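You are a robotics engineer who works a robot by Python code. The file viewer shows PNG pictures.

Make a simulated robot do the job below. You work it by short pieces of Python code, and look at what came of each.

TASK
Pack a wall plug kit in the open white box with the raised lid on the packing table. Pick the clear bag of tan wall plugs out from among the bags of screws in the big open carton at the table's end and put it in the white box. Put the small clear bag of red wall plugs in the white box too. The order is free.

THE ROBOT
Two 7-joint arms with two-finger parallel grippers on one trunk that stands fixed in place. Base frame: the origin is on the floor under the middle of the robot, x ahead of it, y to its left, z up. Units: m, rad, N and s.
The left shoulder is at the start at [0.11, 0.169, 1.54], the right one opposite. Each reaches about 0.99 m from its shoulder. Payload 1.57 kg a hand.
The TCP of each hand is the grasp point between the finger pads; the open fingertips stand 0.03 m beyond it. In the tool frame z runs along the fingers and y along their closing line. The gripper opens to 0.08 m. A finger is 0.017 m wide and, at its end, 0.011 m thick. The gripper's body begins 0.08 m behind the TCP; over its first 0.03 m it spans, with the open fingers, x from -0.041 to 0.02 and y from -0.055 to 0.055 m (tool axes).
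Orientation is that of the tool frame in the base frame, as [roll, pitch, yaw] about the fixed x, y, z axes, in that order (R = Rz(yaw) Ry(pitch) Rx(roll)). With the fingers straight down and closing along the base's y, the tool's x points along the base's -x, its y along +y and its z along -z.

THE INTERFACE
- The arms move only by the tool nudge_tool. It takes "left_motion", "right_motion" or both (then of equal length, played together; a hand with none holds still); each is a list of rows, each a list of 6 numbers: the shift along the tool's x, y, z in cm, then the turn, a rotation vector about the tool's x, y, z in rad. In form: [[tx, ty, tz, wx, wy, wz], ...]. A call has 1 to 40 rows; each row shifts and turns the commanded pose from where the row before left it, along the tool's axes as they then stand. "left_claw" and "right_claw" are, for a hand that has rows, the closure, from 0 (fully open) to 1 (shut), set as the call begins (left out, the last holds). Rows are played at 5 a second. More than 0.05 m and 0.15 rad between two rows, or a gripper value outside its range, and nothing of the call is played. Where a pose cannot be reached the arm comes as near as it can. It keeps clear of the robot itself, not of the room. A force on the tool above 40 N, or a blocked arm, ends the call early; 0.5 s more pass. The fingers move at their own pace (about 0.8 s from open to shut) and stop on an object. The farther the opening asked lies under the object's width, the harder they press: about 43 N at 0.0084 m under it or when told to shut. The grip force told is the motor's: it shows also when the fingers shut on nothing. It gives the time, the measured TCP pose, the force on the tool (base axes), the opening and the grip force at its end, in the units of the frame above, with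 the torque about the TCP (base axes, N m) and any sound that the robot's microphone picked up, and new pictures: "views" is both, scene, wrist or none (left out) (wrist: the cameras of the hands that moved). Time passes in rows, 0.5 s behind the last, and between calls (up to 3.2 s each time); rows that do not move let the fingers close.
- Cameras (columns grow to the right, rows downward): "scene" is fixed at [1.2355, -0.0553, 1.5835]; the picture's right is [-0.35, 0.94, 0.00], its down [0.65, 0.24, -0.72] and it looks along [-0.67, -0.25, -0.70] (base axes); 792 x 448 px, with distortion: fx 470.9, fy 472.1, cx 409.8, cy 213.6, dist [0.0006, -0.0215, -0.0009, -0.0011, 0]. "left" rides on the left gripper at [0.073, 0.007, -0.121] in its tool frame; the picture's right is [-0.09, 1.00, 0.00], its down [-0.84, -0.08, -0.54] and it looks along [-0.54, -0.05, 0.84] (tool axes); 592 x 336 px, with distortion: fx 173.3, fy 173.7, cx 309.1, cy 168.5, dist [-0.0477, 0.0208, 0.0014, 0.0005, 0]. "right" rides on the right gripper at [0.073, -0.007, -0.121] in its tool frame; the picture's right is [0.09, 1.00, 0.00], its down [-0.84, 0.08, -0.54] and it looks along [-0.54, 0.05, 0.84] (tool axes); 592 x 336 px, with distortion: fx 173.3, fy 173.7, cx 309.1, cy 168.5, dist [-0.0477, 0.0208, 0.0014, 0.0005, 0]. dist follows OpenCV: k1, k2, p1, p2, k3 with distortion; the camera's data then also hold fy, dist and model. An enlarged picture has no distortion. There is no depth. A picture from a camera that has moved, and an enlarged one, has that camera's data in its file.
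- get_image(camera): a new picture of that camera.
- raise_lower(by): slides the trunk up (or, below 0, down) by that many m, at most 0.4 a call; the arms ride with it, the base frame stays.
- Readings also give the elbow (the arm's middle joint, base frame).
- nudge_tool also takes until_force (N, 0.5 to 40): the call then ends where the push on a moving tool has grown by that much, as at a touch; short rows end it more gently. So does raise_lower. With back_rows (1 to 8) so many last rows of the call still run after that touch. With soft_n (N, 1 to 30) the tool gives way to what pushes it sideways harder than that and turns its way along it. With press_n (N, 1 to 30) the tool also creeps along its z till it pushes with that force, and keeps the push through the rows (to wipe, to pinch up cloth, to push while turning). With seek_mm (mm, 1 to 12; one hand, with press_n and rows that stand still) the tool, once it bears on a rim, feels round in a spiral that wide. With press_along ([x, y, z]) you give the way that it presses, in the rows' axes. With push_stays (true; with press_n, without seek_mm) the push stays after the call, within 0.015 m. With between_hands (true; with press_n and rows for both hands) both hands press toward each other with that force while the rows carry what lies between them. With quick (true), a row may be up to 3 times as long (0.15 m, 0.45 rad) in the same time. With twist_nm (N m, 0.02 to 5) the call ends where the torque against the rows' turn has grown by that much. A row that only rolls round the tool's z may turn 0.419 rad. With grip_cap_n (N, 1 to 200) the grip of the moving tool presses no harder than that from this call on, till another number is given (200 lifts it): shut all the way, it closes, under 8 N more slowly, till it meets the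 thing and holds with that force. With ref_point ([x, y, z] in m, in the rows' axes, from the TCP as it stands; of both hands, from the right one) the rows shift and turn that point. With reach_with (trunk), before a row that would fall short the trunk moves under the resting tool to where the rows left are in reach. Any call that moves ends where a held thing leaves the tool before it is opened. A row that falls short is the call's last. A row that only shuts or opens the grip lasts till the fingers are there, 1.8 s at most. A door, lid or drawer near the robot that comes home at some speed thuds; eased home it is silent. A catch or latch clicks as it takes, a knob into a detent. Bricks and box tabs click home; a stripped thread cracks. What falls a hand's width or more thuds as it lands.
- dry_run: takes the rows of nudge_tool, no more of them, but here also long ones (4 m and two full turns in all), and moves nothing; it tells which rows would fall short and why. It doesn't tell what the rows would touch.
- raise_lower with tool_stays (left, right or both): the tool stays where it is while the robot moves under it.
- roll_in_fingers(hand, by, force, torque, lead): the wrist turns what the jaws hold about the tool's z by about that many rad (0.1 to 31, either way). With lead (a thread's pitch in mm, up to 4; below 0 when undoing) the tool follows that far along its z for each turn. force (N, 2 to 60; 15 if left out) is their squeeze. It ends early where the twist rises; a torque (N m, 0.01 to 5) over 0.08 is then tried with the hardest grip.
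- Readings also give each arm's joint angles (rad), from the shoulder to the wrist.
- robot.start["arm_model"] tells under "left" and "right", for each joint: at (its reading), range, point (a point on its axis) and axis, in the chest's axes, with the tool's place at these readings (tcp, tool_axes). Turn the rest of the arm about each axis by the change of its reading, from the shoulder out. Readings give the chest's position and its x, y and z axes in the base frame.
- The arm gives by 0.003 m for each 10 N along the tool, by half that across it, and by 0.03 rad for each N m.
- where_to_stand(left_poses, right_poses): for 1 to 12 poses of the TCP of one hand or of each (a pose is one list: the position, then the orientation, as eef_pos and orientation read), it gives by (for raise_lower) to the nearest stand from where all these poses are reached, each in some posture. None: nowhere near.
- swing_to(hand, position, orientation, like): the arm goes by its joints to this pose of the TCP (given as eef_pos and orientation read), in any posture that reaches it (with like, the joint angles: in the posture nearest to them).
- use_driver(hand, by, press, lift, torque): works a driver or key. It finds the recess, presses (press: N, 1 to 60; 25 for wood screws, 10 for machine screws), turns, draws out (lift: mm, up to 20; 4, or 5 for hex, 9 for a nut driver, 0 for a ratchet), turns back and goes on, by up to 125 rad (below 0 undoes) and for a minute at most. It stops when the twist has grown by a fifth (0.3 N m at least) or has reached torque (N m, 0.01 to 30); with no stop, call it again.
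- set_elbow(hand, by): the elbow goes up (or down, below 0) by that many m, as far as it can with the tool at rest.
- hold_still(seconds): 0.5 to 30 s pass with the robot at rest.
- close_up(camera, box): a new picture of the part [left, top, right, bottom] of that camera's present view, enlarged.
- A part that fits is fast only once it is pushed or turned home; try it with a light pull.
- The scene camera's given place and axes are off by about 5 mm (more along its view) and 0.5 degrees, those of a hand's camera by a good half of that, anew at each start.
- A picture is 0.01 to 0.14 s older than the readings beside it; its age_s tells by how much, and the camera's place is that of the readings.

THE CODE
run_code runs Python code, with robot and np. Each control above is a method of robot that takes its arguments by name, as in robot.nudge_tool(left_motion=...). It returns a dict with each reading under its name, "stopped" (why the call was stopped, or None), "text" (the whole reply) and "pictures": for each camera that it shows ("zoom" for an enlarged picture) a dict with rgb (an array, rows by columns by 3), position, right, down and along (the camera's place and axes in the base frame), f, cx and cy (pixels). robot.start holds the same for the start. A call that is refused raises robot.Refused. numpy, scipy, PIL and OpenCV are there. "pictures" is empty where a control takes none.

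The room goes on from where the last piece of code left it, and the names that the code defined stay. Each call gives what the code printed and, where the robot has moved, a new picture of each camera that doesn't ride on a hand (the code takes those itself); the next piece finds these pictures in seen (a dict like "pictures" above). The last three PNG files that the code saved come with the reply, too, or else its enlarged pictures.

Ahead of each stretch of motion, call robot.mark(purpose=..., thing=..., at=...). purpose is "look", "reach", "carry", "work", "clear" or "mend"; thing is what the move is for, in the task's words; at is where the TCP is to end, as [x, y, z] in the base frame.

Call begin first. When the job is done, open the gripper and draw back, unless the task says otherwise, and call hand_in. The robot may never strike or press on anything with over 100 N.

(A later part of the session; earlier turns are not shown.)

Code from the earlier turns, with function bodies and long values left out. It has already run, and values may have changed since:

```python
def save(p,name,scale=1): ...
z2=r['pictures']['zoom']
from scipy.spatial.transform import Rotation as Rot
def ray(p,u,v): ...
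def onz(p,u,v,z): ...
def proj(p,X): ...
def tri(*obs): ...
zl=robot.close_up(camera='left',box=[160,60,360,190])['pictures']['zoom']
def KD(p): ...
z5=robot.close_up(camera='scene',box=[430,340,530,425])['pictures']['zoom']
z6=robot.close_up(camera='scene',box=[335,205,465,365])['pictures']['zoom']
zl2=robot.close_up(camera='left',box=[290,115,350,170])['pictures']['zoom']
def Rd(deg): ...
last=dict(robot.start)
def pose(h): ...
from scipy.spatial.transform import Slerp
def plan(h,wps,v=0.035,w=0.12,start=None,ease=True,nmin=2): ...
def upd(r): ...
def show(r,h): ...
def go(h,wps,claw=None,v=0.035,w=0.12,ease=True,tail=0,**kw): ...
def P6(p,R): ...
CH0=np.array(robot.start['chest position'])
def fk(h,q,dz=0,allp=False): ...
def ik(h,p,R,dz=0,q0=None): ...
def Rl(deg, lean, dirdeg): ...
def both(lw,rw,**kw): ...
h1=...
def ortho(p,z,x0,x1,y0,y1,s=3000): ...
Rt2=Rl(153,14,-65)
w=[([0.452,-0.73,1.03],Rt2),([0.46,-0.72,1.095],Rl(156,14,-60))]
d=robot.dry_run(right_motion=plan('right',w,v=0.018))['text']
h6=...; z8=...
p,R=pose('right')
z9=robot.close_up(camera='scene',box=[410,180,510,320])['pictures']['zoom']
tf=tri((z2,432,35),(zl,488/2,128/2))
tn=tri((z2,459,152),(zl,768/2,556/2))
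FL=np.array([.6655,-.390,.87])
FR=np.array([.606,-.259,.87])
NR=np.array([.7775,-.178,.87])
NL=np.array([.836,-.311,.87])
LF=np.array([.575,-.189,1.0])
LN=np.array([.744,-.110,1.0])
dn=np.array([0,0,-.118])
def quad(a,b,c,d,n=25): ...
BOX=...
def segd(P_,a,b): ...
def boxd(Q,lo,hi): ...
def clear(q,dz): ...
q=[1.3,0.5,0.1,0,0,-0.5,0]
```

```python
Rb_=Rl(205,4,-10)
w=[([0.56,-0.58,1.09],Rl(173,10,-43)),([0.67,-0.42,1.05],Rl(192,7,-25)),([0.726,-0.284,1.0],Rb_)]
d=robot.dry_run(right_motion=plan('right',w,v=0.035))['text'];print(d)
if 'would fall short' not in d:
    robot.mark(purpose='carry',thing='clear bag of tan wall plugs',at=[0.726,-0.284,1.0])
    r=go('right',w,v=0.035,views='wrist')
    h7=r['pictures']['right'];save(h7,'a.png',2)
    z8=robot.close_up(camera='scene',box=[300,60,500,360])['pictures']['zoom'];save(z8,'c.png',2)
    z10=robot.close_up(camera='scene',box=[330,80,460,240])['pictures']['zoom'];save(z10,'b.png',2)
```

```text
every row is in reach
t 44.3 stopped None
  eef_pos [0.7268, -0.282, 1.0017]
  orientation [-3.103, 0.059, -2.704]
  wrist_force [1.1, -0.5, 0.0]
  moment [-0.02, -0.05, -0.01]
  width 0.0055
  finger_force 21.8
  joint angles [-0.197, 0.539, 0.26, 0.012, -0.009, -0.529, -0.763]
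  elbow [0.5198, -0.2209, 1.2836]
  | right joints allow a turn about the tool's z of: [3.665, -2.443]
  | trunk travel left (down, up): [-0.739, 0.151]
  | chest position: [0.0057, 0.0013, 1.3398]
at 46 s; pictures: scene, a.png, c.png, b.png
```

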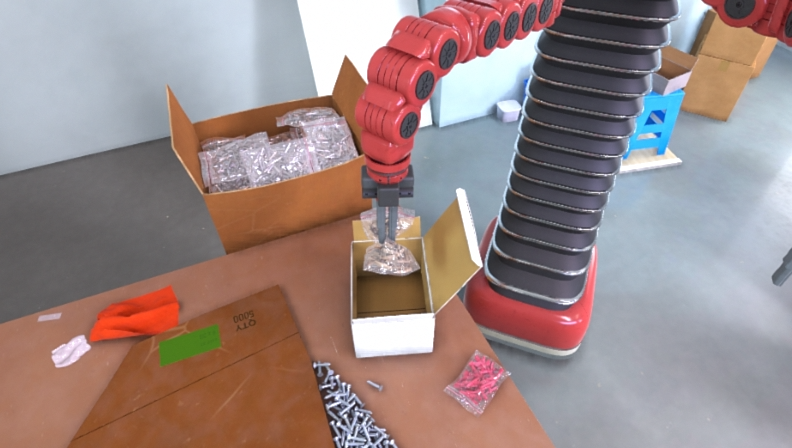

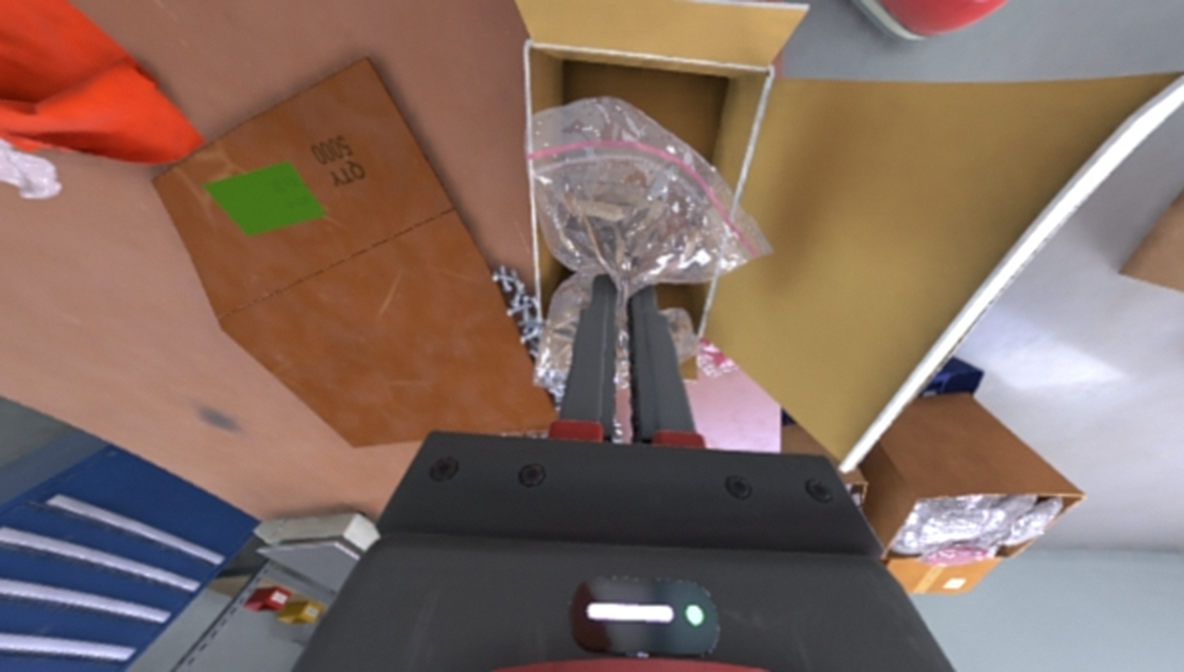

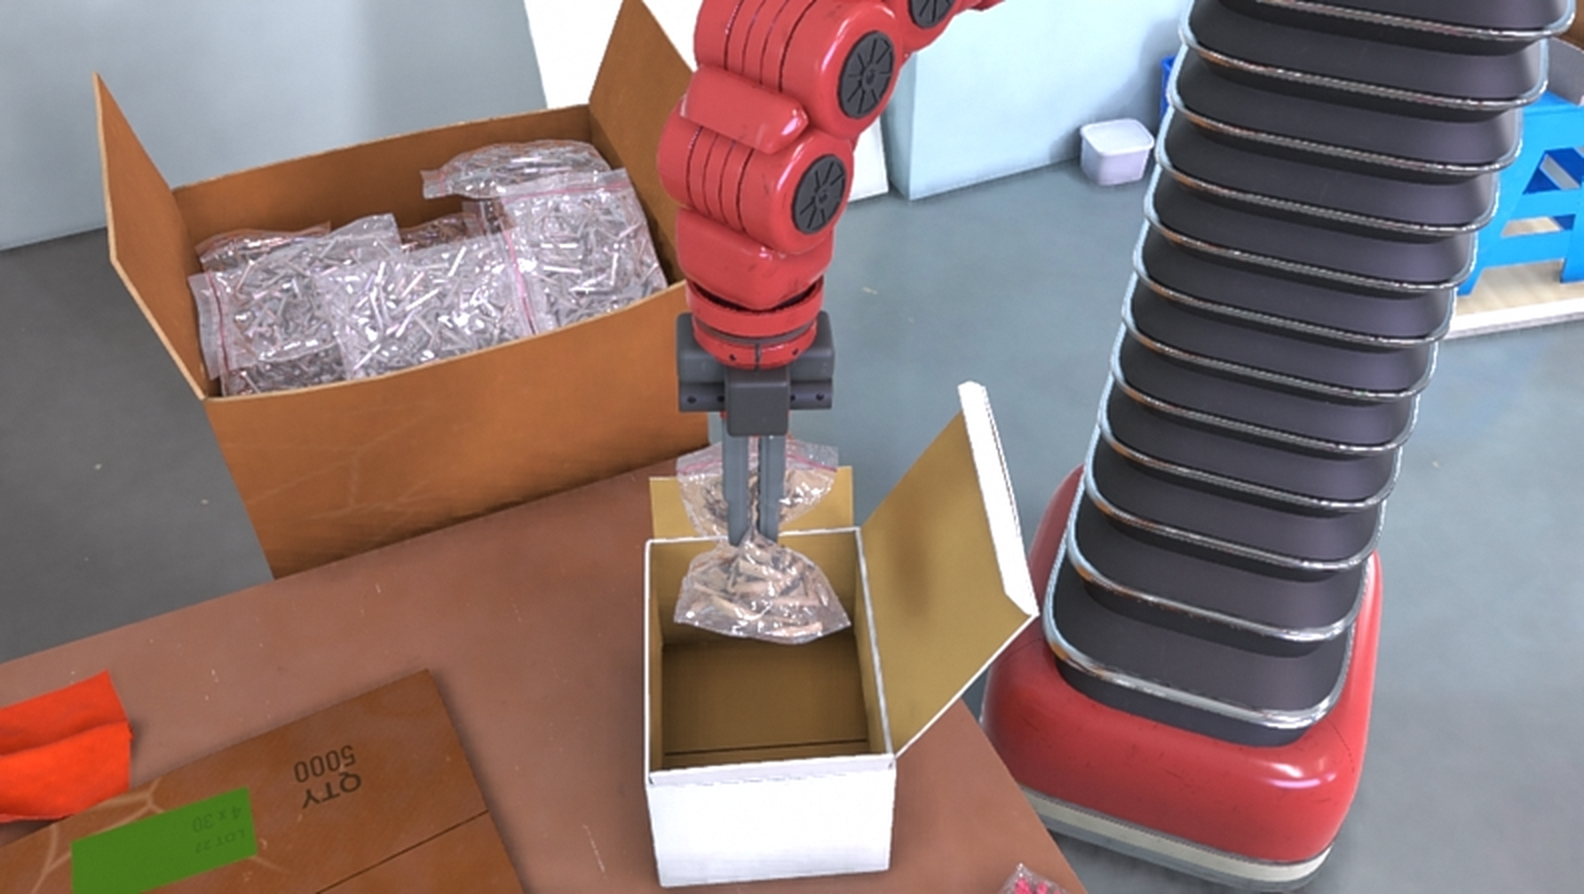

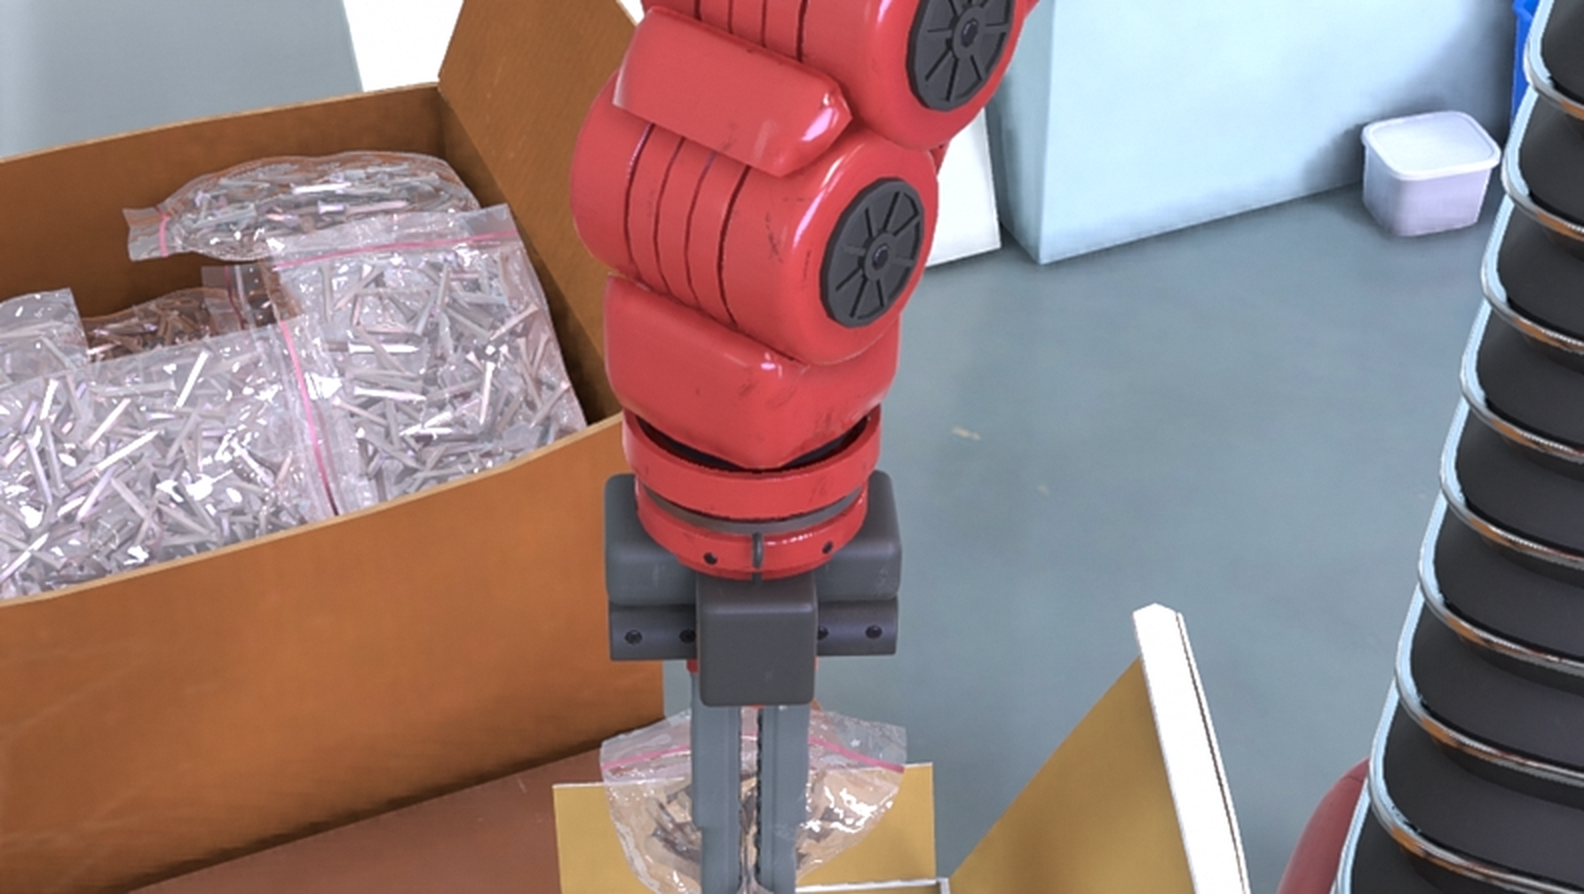

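```python
p,R=pose('right')
bx=np.array([np.cos(np.radians(25)),np.sin(np.radians(25)),0]);by=np.array([-bx[1],bx[0],0])
for k,a,b in [('FL',(391,153),(527,42)),('FR',(688,136),(772,70)),('flapR',(678,48),(808,6)),('NR',(738,468),(700,340)),('nflapR',(736,455),(697,379)),('card',(82,333),(367,57)),('cardline',(166,533),(455,210)),('floorFL',(411,298),(565,61)),('floorFR',(683,281),(729,77)),('lidN',(941,257),(850,472))]:
    X,e=tri((z6,a[0]/1.5,a[1]/1.5),(h7,b[0]/2,b[1]/2));print(k,X,e[0],round((X-p)@bx,3),round((X-p)@by,3))
q=last['right_joint angles'];dz=last['chest position'][2]-CH0[2]
print(fk('right',q,dz)[0])
for d in (0.14,0.16,0.17,0.18,0.19,0.2): print(d,clear(q,dz-d))
```

```text
FL [ 0.6667 -0.388   0.8757] 0.0035 -0.099 -0.071
FR [ 0.6077 -0.2603  0.8768] 0.0007 -0.099 0.07
flapR [ 0.5915 -0.2725  0.9174] 0.0014 -0.119 0.066
NR [ 0.7782 -0.1781  0.8744] 0.0001 0.09 0.072
nflapR [ 0.794  -0.175   0.9076] 0.0 0.106 0.069
card [ 0.7481 -0.534   0.7638] 0.0055 -0.087 -0.237
cardline [ 0.8359 -0.4338  0.7652] 0.005 0.035 -0.184
floorFL [ 0.6681 -0.3854  0.7667] 0.0041 -0.097 -0.069
floorFR [ 0.6082 -0.2601  0.7658] 0.0 -0.098 0.07
lidN [ 0.7437 -0.1143  0.9986] 0.0019 0.086 0.145
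[ 0.71511785 -0.29363407  1.00161218]
0.14 {'arm': 0.08, 'body': 0.048, 'cam': 0.054, 'fing': 0.01}
0.16 {'arm': 0.069, 'body': 0.037, 'cam': 0.034, 'fing': 0.01}
0.17 {'arm': 0.064, 'body': 0.032, 'cam': 0.024, 'fing': 0.01}
0.18 {'arm': 0.059, 'body': 0.027, 'cam': 0.014, 'fing': 0.011}
0.19 {'arm': 0.054, 'body': 0.021, 'cam': 0.004, 'fing': 0.011}
0.2 {'arm': 0.048, 'body': 0.014, 'cam': 0.0, 'fing': 0.011}
at 46 s; pictures: none, as the robot has not moved
```

```python
robot.mark(purpose='carry',thing='clear bag of tan wall plugs',at=[0.727,-0.282,0.82])
r=upd(robot.raise_lower(by=-0.182));show(r,'right')
if r['stopped'] is None:
    robot.mark(purpose='clear',thing='clear bag of tan wall plugs',at=[0.727,-0.282,0.82])
    r=upd(robot.nudge_tool(right_motion=[[0]*6]*4,right_claw=0,views='wrist'));show(r,'right')
h8=robot.get_image(camera='right')['pictures']['right'];save(h8,'a.png',2)
z8=robot.close_up(camera='scene',box=[320,150,540,420])['pictures']['zoom'];save(z8,'c.png',2)
l2=robot.get_image(camera='left')['pictures']['left'];save(l2,'b.png',2)
```

```text
t 48.7 stopped None
  eef_pos [0.7251, -0.2826, 0.8212]
  orientation [-3.103, 0.058, -2.702]
  wrist_force [0.1, -0.4, -0.6]
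  moment [-0.04, -0.02, 0.03]
  width 0.0051
  finger_force 24.9
  joint angles [-0.192, 0.539, 0.257, 0.012, -0.01, -0.529, -0.761]
  elbow [0.5195, -0.2198, 1.1026]
  | trunk travel left (down, up): [-0.557, 0.333]
  | chest position: [0.0034, 0.0001, 1.158]
t 50.7 stopped None
  eef_pos [0.7249, -0.2828, 0.8205]
  orientation [-3.103, 0.063, -2.704]
  wrist_force [-0.1, 1.0, 0.1]
  moment [0.0, 0.0, 0.02]
  width 0.08
  finger_force 0.0
  joint angles [-0.215, 0.539, 0.274, 0.01, -0.007, -0.527, -0.771]
  elbow [0.5203, -0.2199, 1.1044]
  | right joints allow a turn about the tool's z of: [3.665, -2.443]
  | trunk travel left (down, up): [-0.557, 0.333]
  | chest position: [0.0036, 0.0002, 1.1579]
at 51 s; pictures: scene, a.png, c.png, b.png
```

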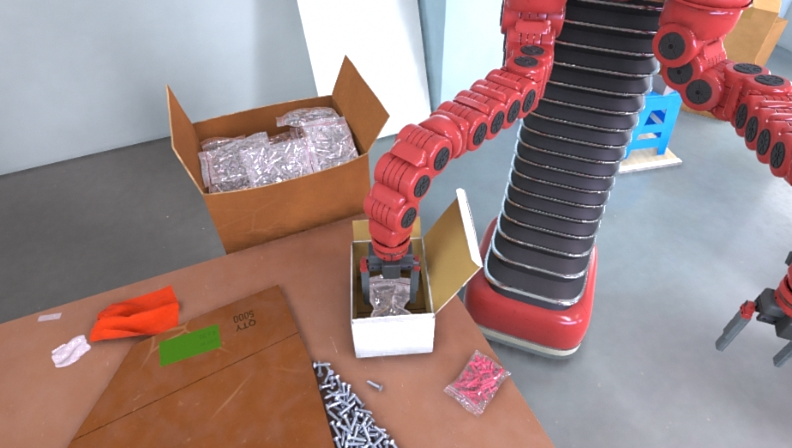

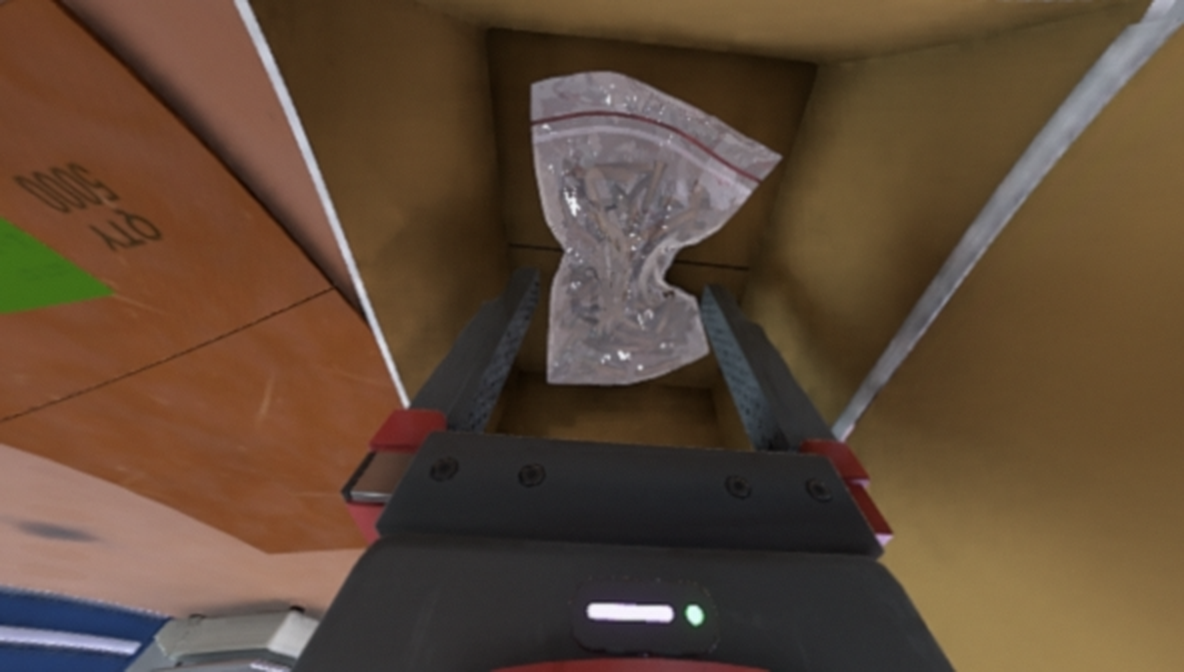

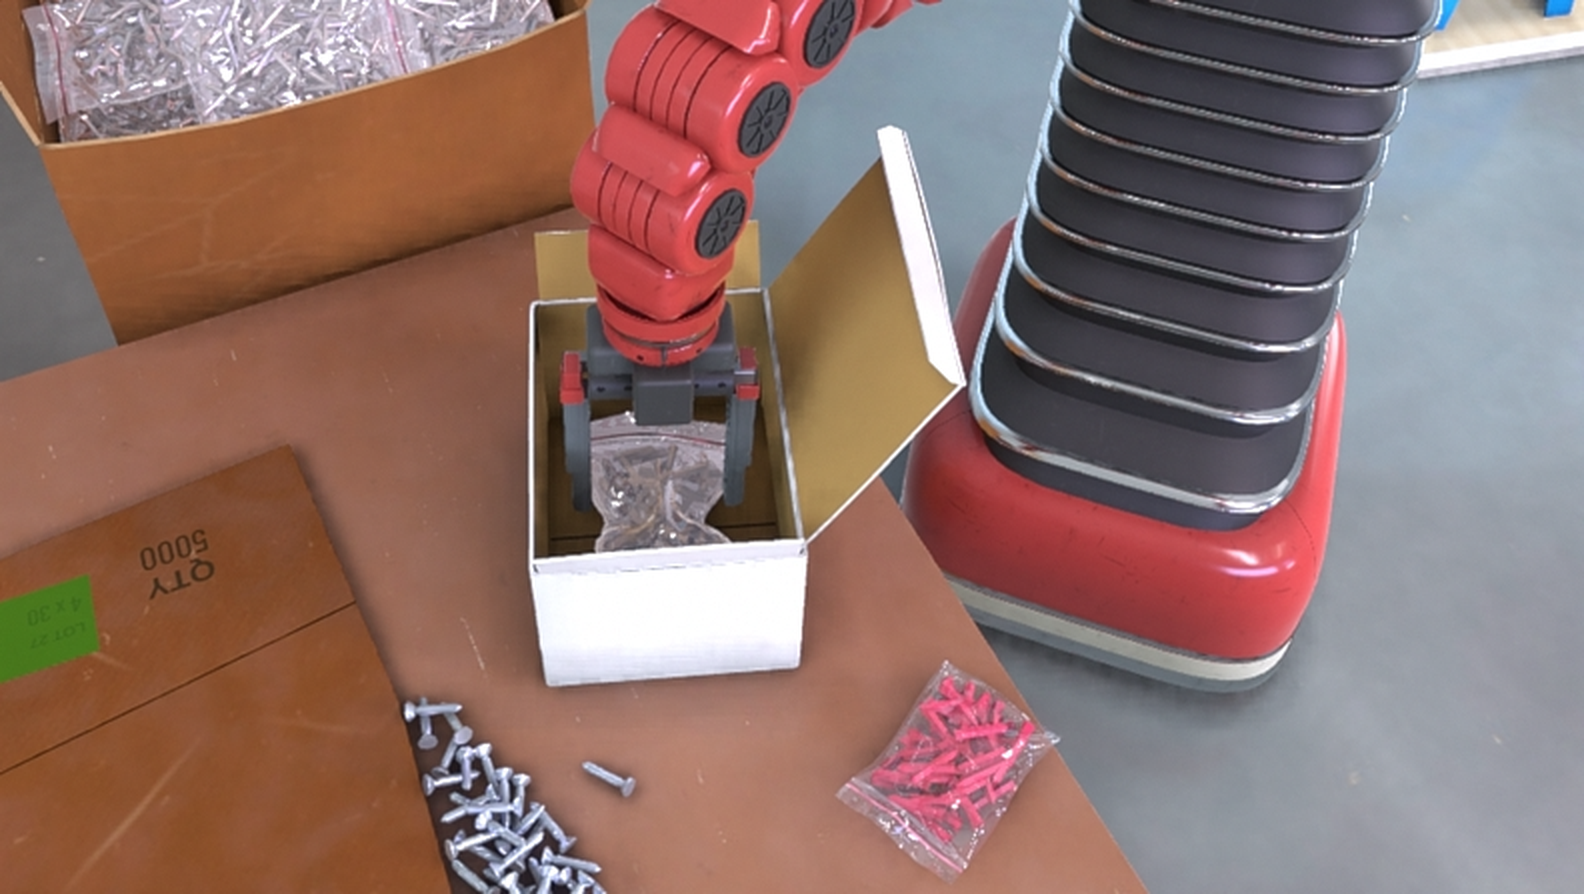

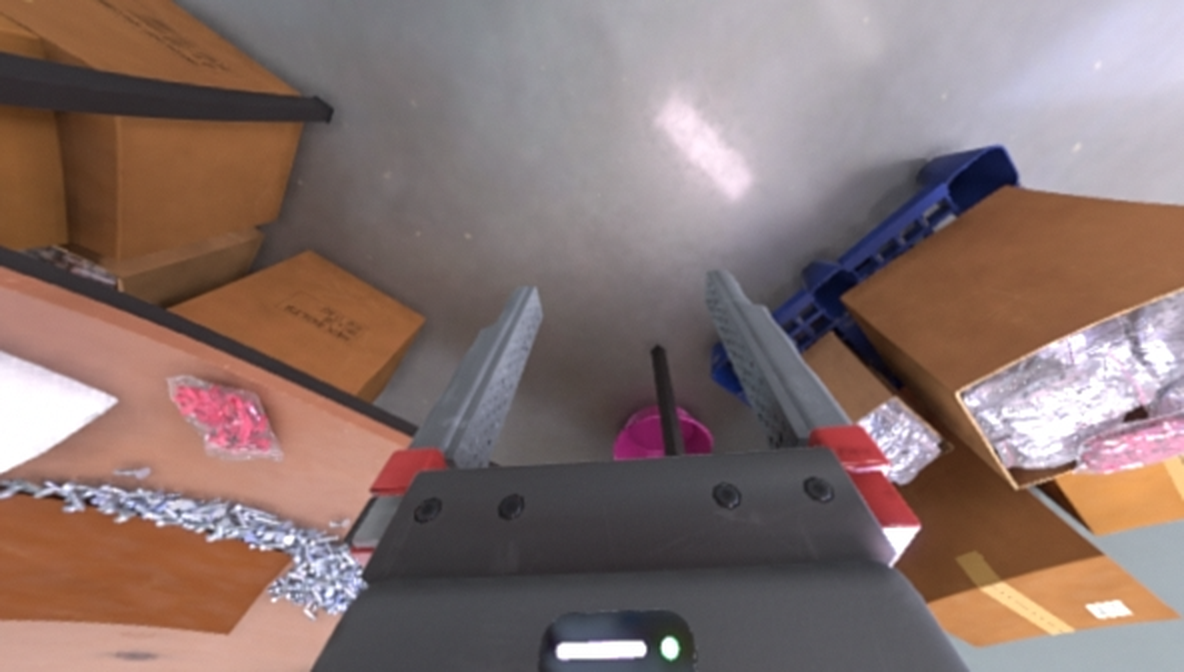

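```python
l2z=robot.close_up(camera='left',box=[40,170,160,245])['pictures']['zoom'];save(l2z,'a.png',2)
q=[-0.45,0.5,0.3,0,0,-0.35,0]
for yaw,dd in ((160,-20),(150,-30),(160,-35)):
  for lean in (25,30,35,40):
    out=[]
    for dz in (-0.25,-0.3,-0.35,-0.4):
        R_=Rl(yaw,lean,dd);p_=np.array([0.808,-0.073,0.762])-R_.apply([0,0,0.03])
        qq,e=ik('right',p_-[0.01,0.008,0],R_,dz,q);c=clear(qq,dz);out.append((dz,round(float(e),3),c['arm'],c['body'],c['cam']))
    print(yaw,dd,lean,out, robot.where_to_stand(right_poses=[P6(p_,R_)])['text'])
```

```text
160 -20 25 [(-0.25, 0.0, 0.043, 0.026, 0.093), (-0.3, 0.0, 0.045, 0.026, 0.093), (-0.35, 0.0, 0.046, 0.026, 0.093), (-0.4, 0.0, 0.046, 0.026, 0.093)] by: -0.2
160 -20 30 [(-0.25, 0.0, 0.058, 0.036, 0.106), (-0.3, 0.0, 0.059, 0.036, 0.106), (-0.35, 0.0, 0.059, 0.036, 0.106), (-0.4, 0.0, 0.059, 0.036, 0.106)] by: -0.1
160 -20 35 [(-0.25, 0.0, 0.071, 0.046, 0.12), (-0.3, 0.0, 0.071, 0.046, 0.12), (-0.35, 0.0, 0.071, 0.046, 0.12), (-0.4, 0.0, 0.071, 0.046, 0.12)] by: -0.1
160 -20 40 [(-0.25, 0.0, 0.084, 0.056, 0.132), (-0.3, 0.0, 0.084, 0.056, 0.132), (-0.35, 0.0, 0.084, 0.056, 0.132), (-0.4, 0.0, 0.084, 0.056, 0.132)] by: -0.1
150 -30 25 [(-0.25, 0.009, 0.052, 0.036, 0.107), (-0.3, 0.0, 0.053, 0.035, 0.106), (-0.35, 0.0, 0.054, 0.035, 0.106), (-0.4, 0.0, 0.055, 0.035, 0.106)] by: -0.2
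150 -30 30 [(-0.25, 0.0, 0.067, 0.046, 0.121), (-0.3, 0.0, 0.068, 0.046, 0.121), (-0.35, 0.0, 0.068, 0.046, 0.121), (-0.4, 0.0, 0.068, 0.046, 0.121)] by: -0.2
150 -30 35 [(-0.25, 0.0, 0.082, 0.058, 0.135), (-0.3, 0.0, 0.082, 0.058, 0.135), (-0.35, 0.0, 0.082, 0.058, 0.135), (-0.4, 0.0, 0.082, 0.058, 0.135)] by: -0.2
150 -30 40 [(-0.25, 0.0, 0.093, 0.066, 0.146), (-0.3, 0.0, 0.093, 0.066, 0.146), (-0.35, 0.0, 0.093, 0.066, 0.146), (-0.4, 0.0, 0.093, 0.066, 0.146)] by: -0.1
160 -35 25 [(-0.25, 0.014, 0.056, 0.034, 0.103), (-0.3, 0.005, 0.057, 0.035, 0.103), (-0.35, 0.001, 0.057, 0.036, 0.103), (-0.4, 0.0, 0.058, 0.036, 0.103)] by: -0.1
160 -35 30 [(-0.25, 0.006, 0.071, 0.045, 0.118), (-0.3, 0.0, 0.072, 0.046, 0.118), (-0.35, 0.0, 0.072, 0.046, 0.118), (-0.4, 0.0, 0.072, 0.046, 0.118)] by: -0.2
160 -35 35 [(-0.25, 0.0, 0.086, 0.057, 0.132), (-0.3, 0.0, 0.086, 0.057, 0.132), (-0.35, 0.0, 0.086, 0.057, 0.132), (-0.4, 0.0, 0.086, 0.057, 0.132)] by: -0.2
160 -35 40 [(-0.25, 0.0, 0.098, 0.065, 0.142), (-0.3, 0.0, 0.098, 0.066, 0.142), (-0.35, 0.0, 0.098, 0.066, 0.142), (-0.4, 0.0, 0.098, 0.066, 0.142)] by: -0.2
at 51 s; pictures: scene, a.png
```

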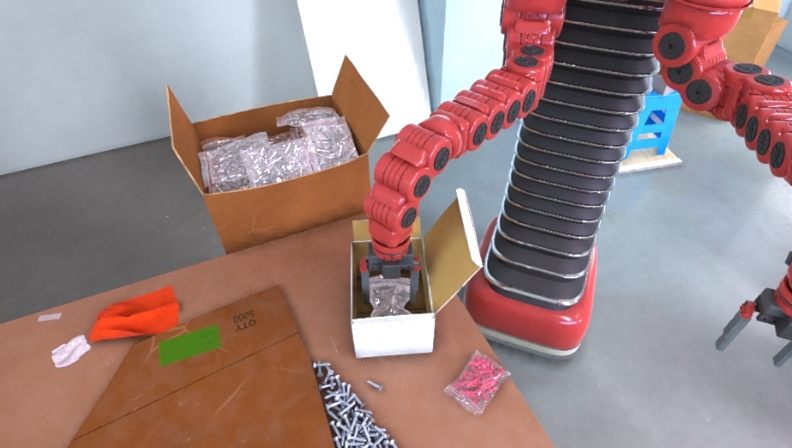

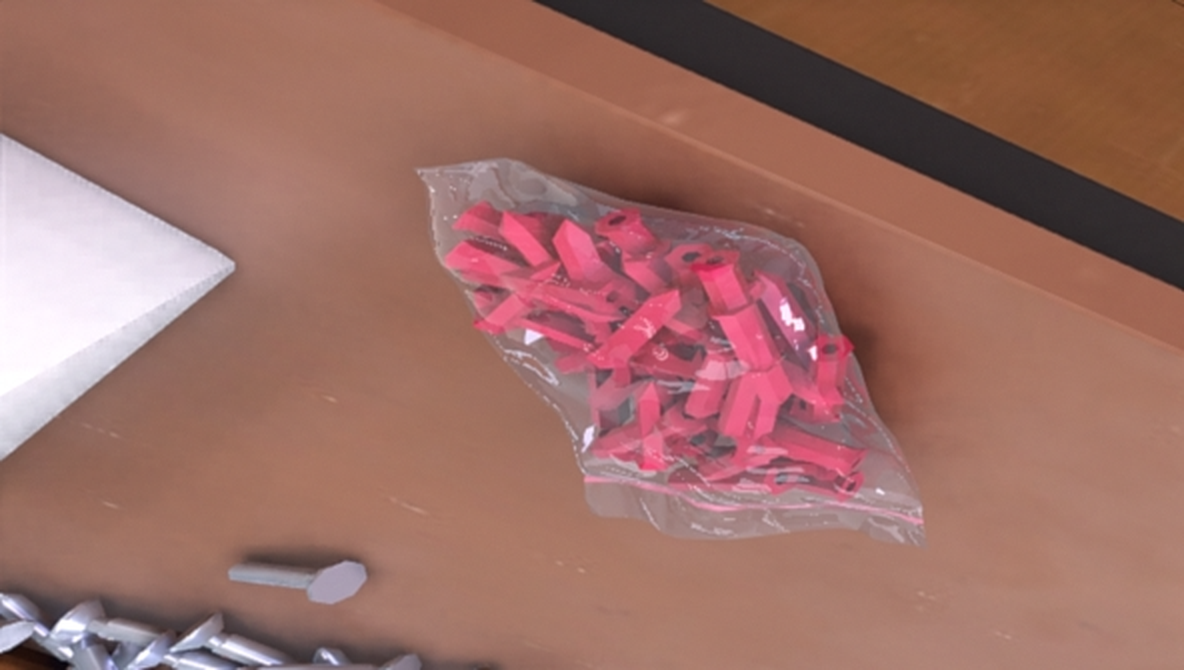

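```python
for k,a,b,c in [('c1',(566,77),(471,171),(416,170)),('c3',(580,609),(628,569),(927,546)),('zipL',(331,370),(394,487),(585,479)),('zipR',(604,578),(639,537),(921,521)),('plug top a',(588,253),(548,343),(600,362)),('plug top b',(711,236),(640,280),(679,291)),('plug end',(762,228),(679,253),(714,263))]:
    print(k,tri((z5,a[0]/1.5,a[1]/1.5),(zl2,b[0]/2,b[1]/2),(l2z,c[0]/2,c[1]/2)),tri((zl2,b[0]/2,b[1]/2),(l2z,c[0]/2,c[1]/2)))
print('box foot',tri((z5,218/1.5,92/1.5),(zl2,199/2,273/2),(l2z,236/2,267/2)))
def interp(wps,start,n=6):
    out=[];p0,R0=start
    for p1,R1 in wps:
        sl=Slerp([0,1],Rot.concatenate([R0,R1]))
        for t in np.linspace(0,1,n+1)[1:]: out.append((np.array(p0)*(1-t)+np.array(p1)*t,sl(t)))
        p0,R0=p1,R1
    return out
def clear2(p,R,q,dz):
    qq,e=ik('right',np.array(p)-[0.01,0.008,0],R,dz,q);c=clear(qq,dz);Q=(BOX-p)@R.as_matrix()
    return qq,(round(float(e),3),'arm',c['arm'],'body',round(float(boxd(Q,[-.041,-.057,-.125],[.02,.057,-.075])),3),'cam',round(float(boxd(Q,[.03,-.025,-.16],[.105,.025,-.108])),3),'fing',round(float(boxd(Q,[-.01,-.055,-.08],[.01,.055,.03])),3),'bag',round(float(boxd(Q,[-.06,-.045,-.02],[.06,.045,.06])),3))
Rr=Rl(159,30,-21)
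W1=[([0.735,-0.262,1.07],Rl(199,10,-12)),([0.755,-0.15,1.09],Rl(182,20,-12)),([0.77,-0.03,1.075],Rl(165,28,-18)),([0.772,-0.005,1.03],Rr)]
q=last['right_joint angles']
for p_,R_ in interp(W1,([0.725,-0.283,1.02],Rb_),3):
    q,c=clear2(p_,R_,q,-0.096);print(p_.round(3),c)
for d in (0.04,0.08,0.12,0.16):
    p_=np.array([0.772,-0.005,1.03-d]);q,c=clear2(p_,Rr,q,-0.096-d);print(p_,c)
for p_,R_ in interp([([0.775,-0.058,0.83],Rr),([0.795,-0.068,0.788],Rr)],([0.772,-0.005,0.87],Rr),3):
    q,c=clear2(p_,R_,q,-0.256);print(p_.round(3),c)
```

```text
c1 (array([ 0.7521, -0.0923,  0.7587]), [0.0071, 0.0031, 0.0048]) (array([ 0.7548, -0.0898,  0.7556]), [0.0002, 0.0002])
c3 (array([ 0.8786, -0.0562,  0.762 ]), [0.0071, 0.0034, 0.0047]) (array([ 0.8818, -0.0537,  0.7591]), [0.0008, 0.0008])
zipL (array([ 0.8453, -0.1237,  0.7621]), [0.0072, 0.0032, 0.0045]) (array([ 0.8478, -0.121 ,  0.7595]), [0.0001, 0.0001])
zipR (array([ 0.8693, -0.0526,  0.7609]), [0.0072, 0.0032, 0.0046]) (array([ 0.8721, -0.0496,  0.7585]), [0.0002, 0.0002])
plug top a (array([ 0.8003, -0.0753,  0.7697]), [0.0067, 0.003, 0.0043]) (array([ 0.8025, -0.0724,  0.7674]), [0.0001, 0.0001])
plug top b (array([ 0.7847, -0.0488,  0.7662]), [0.0073, 0.0033, 0.0048]) (array([ 0.7874, -0.0458,  0.7634]), [0.0003, 0.0003])
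plug end (array([ 0.7783, -0.0377,  0.765 ]), [0.0077, 0.0033, 0.0053]) (array([ 0.7813, -0.0346,  0.7618]), [0.0002, 0.0002])
box foot (array([ 0.78  , -0.1725,  0.7494]), [0.007, 0.0032, 0.0046])
[ 0.728 -0.276  1.037] (0.0, 'arm', 0.158, 'body', 0.124, 'cam', 0.169, 'fing', 0.076, 'bag', 0.071)
[ 0.732 -0.269  1.053] (0.0, 'arm', 0.166, 'body', 0.133, 'cam', 0.173, 'fing', 0.073, 'bag', 0.074)
[ 0.735 -0.262  1.07 ] (0.0, 'arm', 0.175, 'body', 0.143, 'cam', 0.179, 'fing', 0.073, 'bag', 0.076)
[ 0.742 -0.225  1.077] (0.0, 'arm', 0.163, 'body', 0.136, 'cam', 0.162, 'fing', 0.049, 'bag', 0.041)
[ 0.748 -0.187  1.083] (0.0, 'arm', 0.157, 'body', 0.138, 'cam', 0.156, 'fing', 0.038, 'bag', 0.008)
[ 0.755 -0.15   1.09 ] (0.0, 'arm', 0.156, 'body', 0.145, 'cam', 0.158, 'fing', 0.048, 'bag', 0.005)
[ 0.76  -0.11   1.085] (0.0, 'arm', 0.15, 'body', 0.141, 'cam', 0.153, 'fing', 0.049, 'bag', 0.001)
[ 0.765 -0.07   1.08 ] (0.0, 'arm', 0.153, 'body', 0.137, 'cam', 0.161, 'fing', 0.045, 'bag', 0.004)
[ 0.77  -0.03   1.075] (0.0, 'arm', 0.165, 'body', 0.142, 'cam', 0.181, 'fing', 0.054, 'bag', 0.038)
[ 0.771 -0.022  1.06 ] (0.0, 'arm', 0.156, 'body', 0.133, 'cam', 0.175, 'fing', 0.048, 'bag', 0.046)
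[ 0.771 -0.013  1.045] (0.0, 'arm', 0.149, 'body', 0.125, 'cam', 0.169, 'fing', 0.047, 'bag', 0.055)
[ 0.772 -0.005  1.03 ] (0.0, 'arm', 0.143, 'body', 0.118, 'cam', 0.164, 'fing', 0.053, 'bag', 0.063)
[ 0.772 -0.005  0.99 ] (0.0, 'arm', 0.116, 'body', 0.088, 'cam', 0.141, 'fing', 0.053, 'bag', 0.063)
[ 0.772 -0.005  0.95 ] (0.0, 'arm', 0.096, 'body', 0.063, 'cam', 0.127, 'fing', 0.059, 'bag', 0.065)
[ 0.772 -0.005  0.91 ] (0.0, 'arm', 0.085, 'body', 0.053, 'cam', 0.124, 'fing', 0.07, 'bag', 0.077)
[ 0.772 -0.005  0.87 ] (0.0, 'arm', 0.087, 'body', 0.061, 'cam', 0.134, 'fing', 0.087, 'bag', 0.089)
[ 0.773 -0.023  0.857] (0.0, 'arm', 0.074, 'body', 0.049, 'cam', 0.124, 'fing', 0.079, 'bag', 0.079)
[ 0.774 -0.04   0.843] (0.0, 'arm', 0.064, 'body', 0.04, 'cam', 0.114, 'fing', 0.072, 'bag', 0.069)
[ 0.775 -0.058  0.83 ] (0.0, 'arm', 0.054, 'body', 0.033, 'cam', 0.104, 'fing', 0.06, 'bag', 0.059)
[ 0.782 -0.061  0.816] (0.0, 'arm', 0.055, 'body', 0.035, 'cam', 0.106, 'fing', 0.057, 'bag', 0.064)
[ 0.788 -0.065  0.802] (0.0, 'arm', 0.057, 'body', 0.037, 'cam', 0.108, 'fing', 0.055, 'bag', 0.065)
[ 0.795 -0.068  0.788] (0.0, 'arm', 0.059, 'body', 0.039, 'cam', 0.11, 'fing', 0.054, 'bag', 0.064)
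at 51 s; pictures: none, as the robot has not moved
```

```python
robot.mark(purpose='clear',thing='clear bag of tan wall plugs',at=[0.726,-0.283,1.025])
r=upd(robot.raise_lower(by=0.205));show(r,'right')
d=robot.dry_run(right_motion=plan('right',W1,v=0.035))['text'];print(d)
if 'would fall short' not in d and r['stopped'] is None:
    robot.mark(purpose='reach',thing='small clear bag of red wall plugs',at=[0.772,-0.005,0.87])
    r=go('right',W1,v=0.035,views='wrist');h9=r['pictures']['right']
    if r['stopped'] is None and np.linalg.norm(pose('right')[0]-W1[-1][0])<0.01 and r['right_elbow'][1]>-0.1:
        r=upd(robot.raise_lower(by=-0.16));show(r,'right')
h10=robot.get_image(camera='right')['pictures']['right'];save(h10,'a.png',2)
h10z=robot.close_up(camera='right',box=[200,60,360,180])['pictures']['zoom'];save(h10z,'b.png',2)
```

```text
t 54.1 stopped None
  eef_pos [0.7253, -0.2841, 1.0245]
  orientation [-3.102, 0.063, -2.704]
  wrist_force [-0.5, 0.5, -0.6]
  moment [0.05, -0.1, 0.03]
  width 0.08
  finger_force 0.0
  joint angles [-0.215, 0.534, 0.274, 0.017, 0.002, -0.531, -0.771]
  elbow [0.5207, -0.2206, 1.3033]
  | trunk travel left (down, up): [-0.762, 0.128]
  | chest position: [0.0047, -0.0001, 1.364]
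every row is in reach
t 57.7 stopped None
  eef_pos [0.7712, -0.0029, 1.0306]
  orientation [-3.132, 0.521, 2.78]
  wrist_force [0.3, -0.2, 0.1]
  moment [0.0, -0.02, 0.03]
  width 0.08
  finger_force 0.0
  joint angles [-0.932, 0.463, 0.368, 0.079, -0.171, -0.438, 0.602]
  elbow [0.4589, 0.0087, 1.2518]
  | right joints allow a turn about the tool's z of: [2.269, -3.665]
  | trunk travel left (down, up): [-0.762, 0.128]
  | chest position: [0.0036, 0.0018, 1.36]
t 60.0 stopped None
  eef_pos [0.7719, -0.0041, 0.8714]
  orientation [-3.132, 0.521, 2.78]
  wrist_force [0.7, -0.1, 0.1]
  moment [-0.01, 0.0, -0.02]
  width 0.08
  finger_force 0.1
  joint angles [-0.93, 0.464, 0.368, 0.072, -0.176, -0.429, 0.606]
  elbow [0.4606, 0.0094, 1.0952]
  | trunk travel left (down, up): [-0.602, 0.288]
  | chest position: [0.0049, 0.0015, 1.2047]
at 60 s; pictures: scene, a.png, b.png
```

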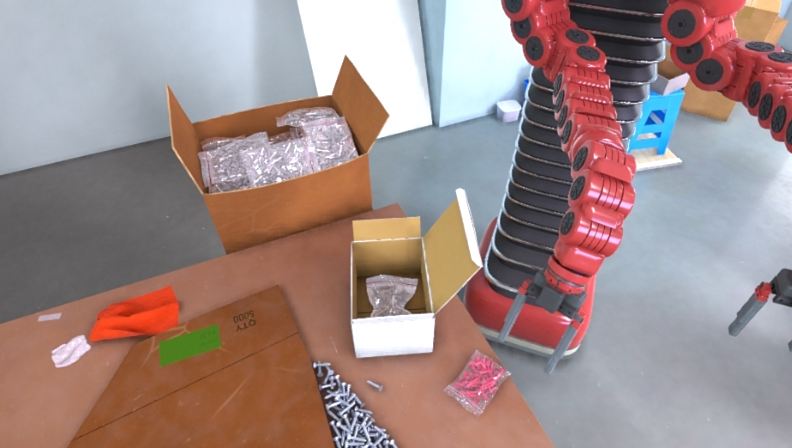

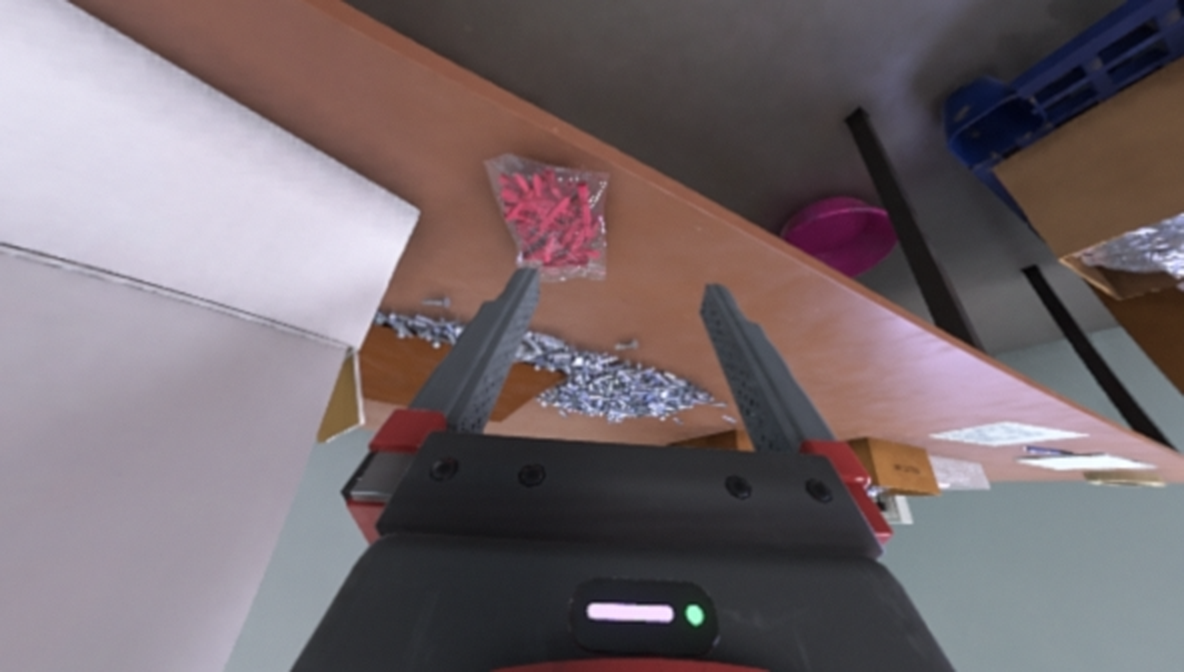

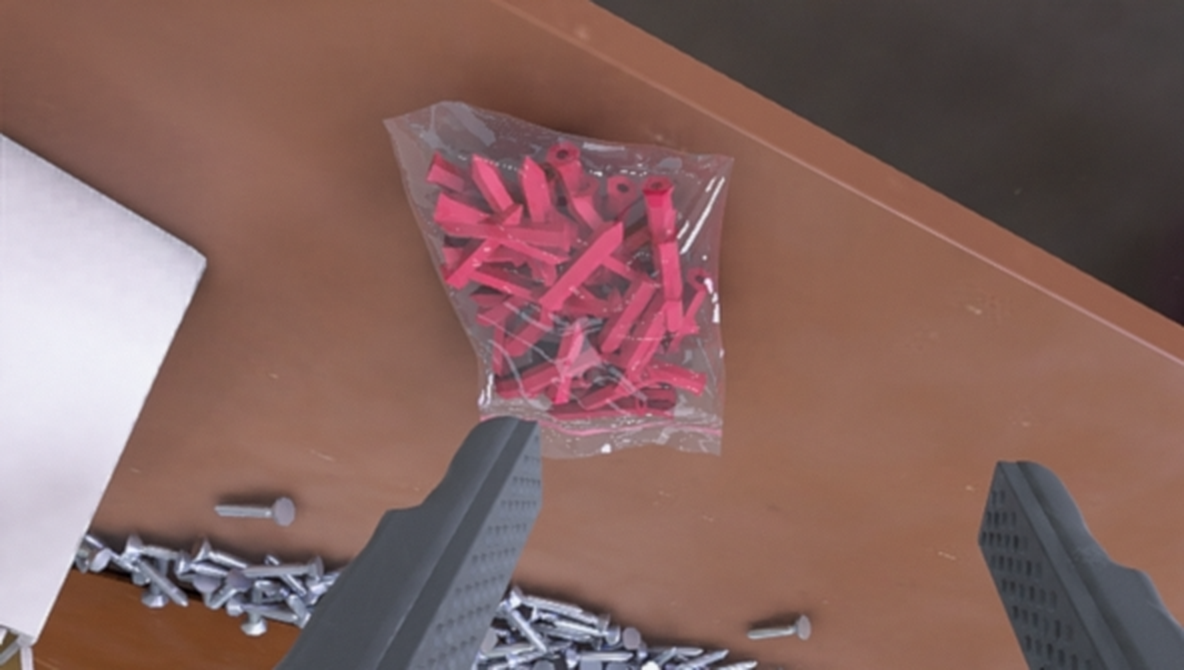

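```python
for k,a,b,c,d in [('c1',(566,77),(471,171),(416,170),(384,121)),('c2',(842,258),(747,237),None,(735,158)),('c3',(580,609),(628,569),(927,546),(720,456)),('zipL',(331,370),(394,487),(585,479),(481,415)),('zipR',(604,578),(639,537),(921,521),(721,433)),('plug top a',(588,253),(548,343),(600,362),(547,304)),('box foot',(218,92),(199,273),(236,267),(208,262))]:
    o=[(zl2,b[0]/2,b[1]/2),(h10z,d[0]/2,d[1]/2)]+([(l2z,c[0]/2,c[1]/2)] if c else [])
    print(k,tri(*o),tri((z5,a[0]/1.5,a[1]/1.5),o[1]))
```

```text
c1 (array([ 0.7555, -0.0899,  0.7564]), [0.0008, 0.002, 0.0013]) (array([ 0.7526, -0.0926,  0.7627]), [0.0057, 0.0057])
c2 (array([ 0.7765, -0.0162,  0.768 ]), [0.0006, 0.0006]) (array([ 0.7766, -0.0203,  0.7676]), [0.0044, 0.0044])
c3 (array([ 0.8819, -0.054 ,  0.7601]), [0.0006, 0.0016, 0.0016]) (array([ 0.877 , -0.0575,  0.7653]), [0.0046, 0.0046])
zipL (array([ 0.848 , -0.1208,  0.7599]), [0.0002, 0.0006, 0.0004]) (array([ 0.8444, -0.1244,  0.7633]), [0.0058, 0.0058])
zipR (array([ 0.8722, -0.0502,  0.7593]), [0.0007, 0.0016, 0.0011]) (array([ 0.8679, -0.0543,  0.7639]), [0.0046, 0.0046])
plug top a (array([ 0.8028, -0.0727,  0.7683]), [0.0007, 0.0015, 0.0009]) (array([ 0.8   , -0.0762,  0.7727]), [0.0049, 0.0049])
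box foot (array([ 0.7831, -0.1691,  0.7482]), [0.0025, 0.0028, 0.0005]) (array([ 0.7817, -0.1729,  0.7526]), [0.0063, 0.0063])
at 60 s; pictures: none, as the robot has not moved
```

```python
Rg=Rl(160,30,-20);zg=Rg.apply([0,0,1]);G=np.array([0.812,-0.0705,0.7555])-0.03*zg;print(G)
w=[(G-0.06*zg+[0.003,0.006,0],Rg),(G-0.015*zg,Rg)]
d=robot.dry_run(right_motion=plan('right',w+[(G,Rg)],v=0.02))['text'];print(d)
if 'would fall short' not in d:
    robot.mark(purpose='reach',thing='small clear bag of red wall plugs',at=G.round(3).tolist())
    r=go('right',w,v=0.02)
    if r['stopped'] is None: r=go('right',[(G,Rg)],v=0.004,ease=False,until_force=4,views='wrist')
h11z=robot.close_up(camera='right',box=[220,80,400,210])['pictures']['zoom'];save(h11z,'a.png',2)
z8=robot.close_up(camera='scene',box=[410,300,560,430])['pictures']['zoom'];save(z8,'b.png',1.6)
```

```text
[ 0.79790461 -0.0653697   0.78148076]
every row is in reach
t 62.0 stopped None
  eef_pos [0.7916, -0.0621, 0.7942]
  orientation [3.141, 0.521, 2.794]
  wrist_force [0.1, 0.1, 0.0]
  moment [0.0, 0.02, 0.02]
  width 0.08
  finger_force 0.0
  joint angles [-0.731, 0.445, 0.305, 0.024, -0.134, -0.339, 0.559]
  elbow [0.4803, -0.0358, 1.0546]
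  | right joints allow a turn about the tool's z of: [2.443, -4.014]
  | trunk travel left (down, up): [-0.602, 0.288]
  | chest position: [0.0047, 0.0012, 1.2052]
t 63.6 stopped None
  eef_pos [0.798, -0.0656, 0.7802]
  orientation [3.138, 0.528, 2.789]
  wrist_force [-0.2, -0.3, 1.9]
  moment [-0.13, -0.03, -0.01]
  width 0.08
  finger_force 0.1
  joint angles [-0.627, 0.445, 0.241, 0.017, -0.176, -0.323, 0.599]
  elbow [0.4855, -0.0444, 1.0459]
  | right joints allow a turn about the tool's z of: [2.269, -3.84]
  | trunk travel left (down, up): [-0.602, 0.288]
  | chest position: [0.0046, 0.0011, 1.2052]
at 64 s; pictures: scene, a.png, b.png
```

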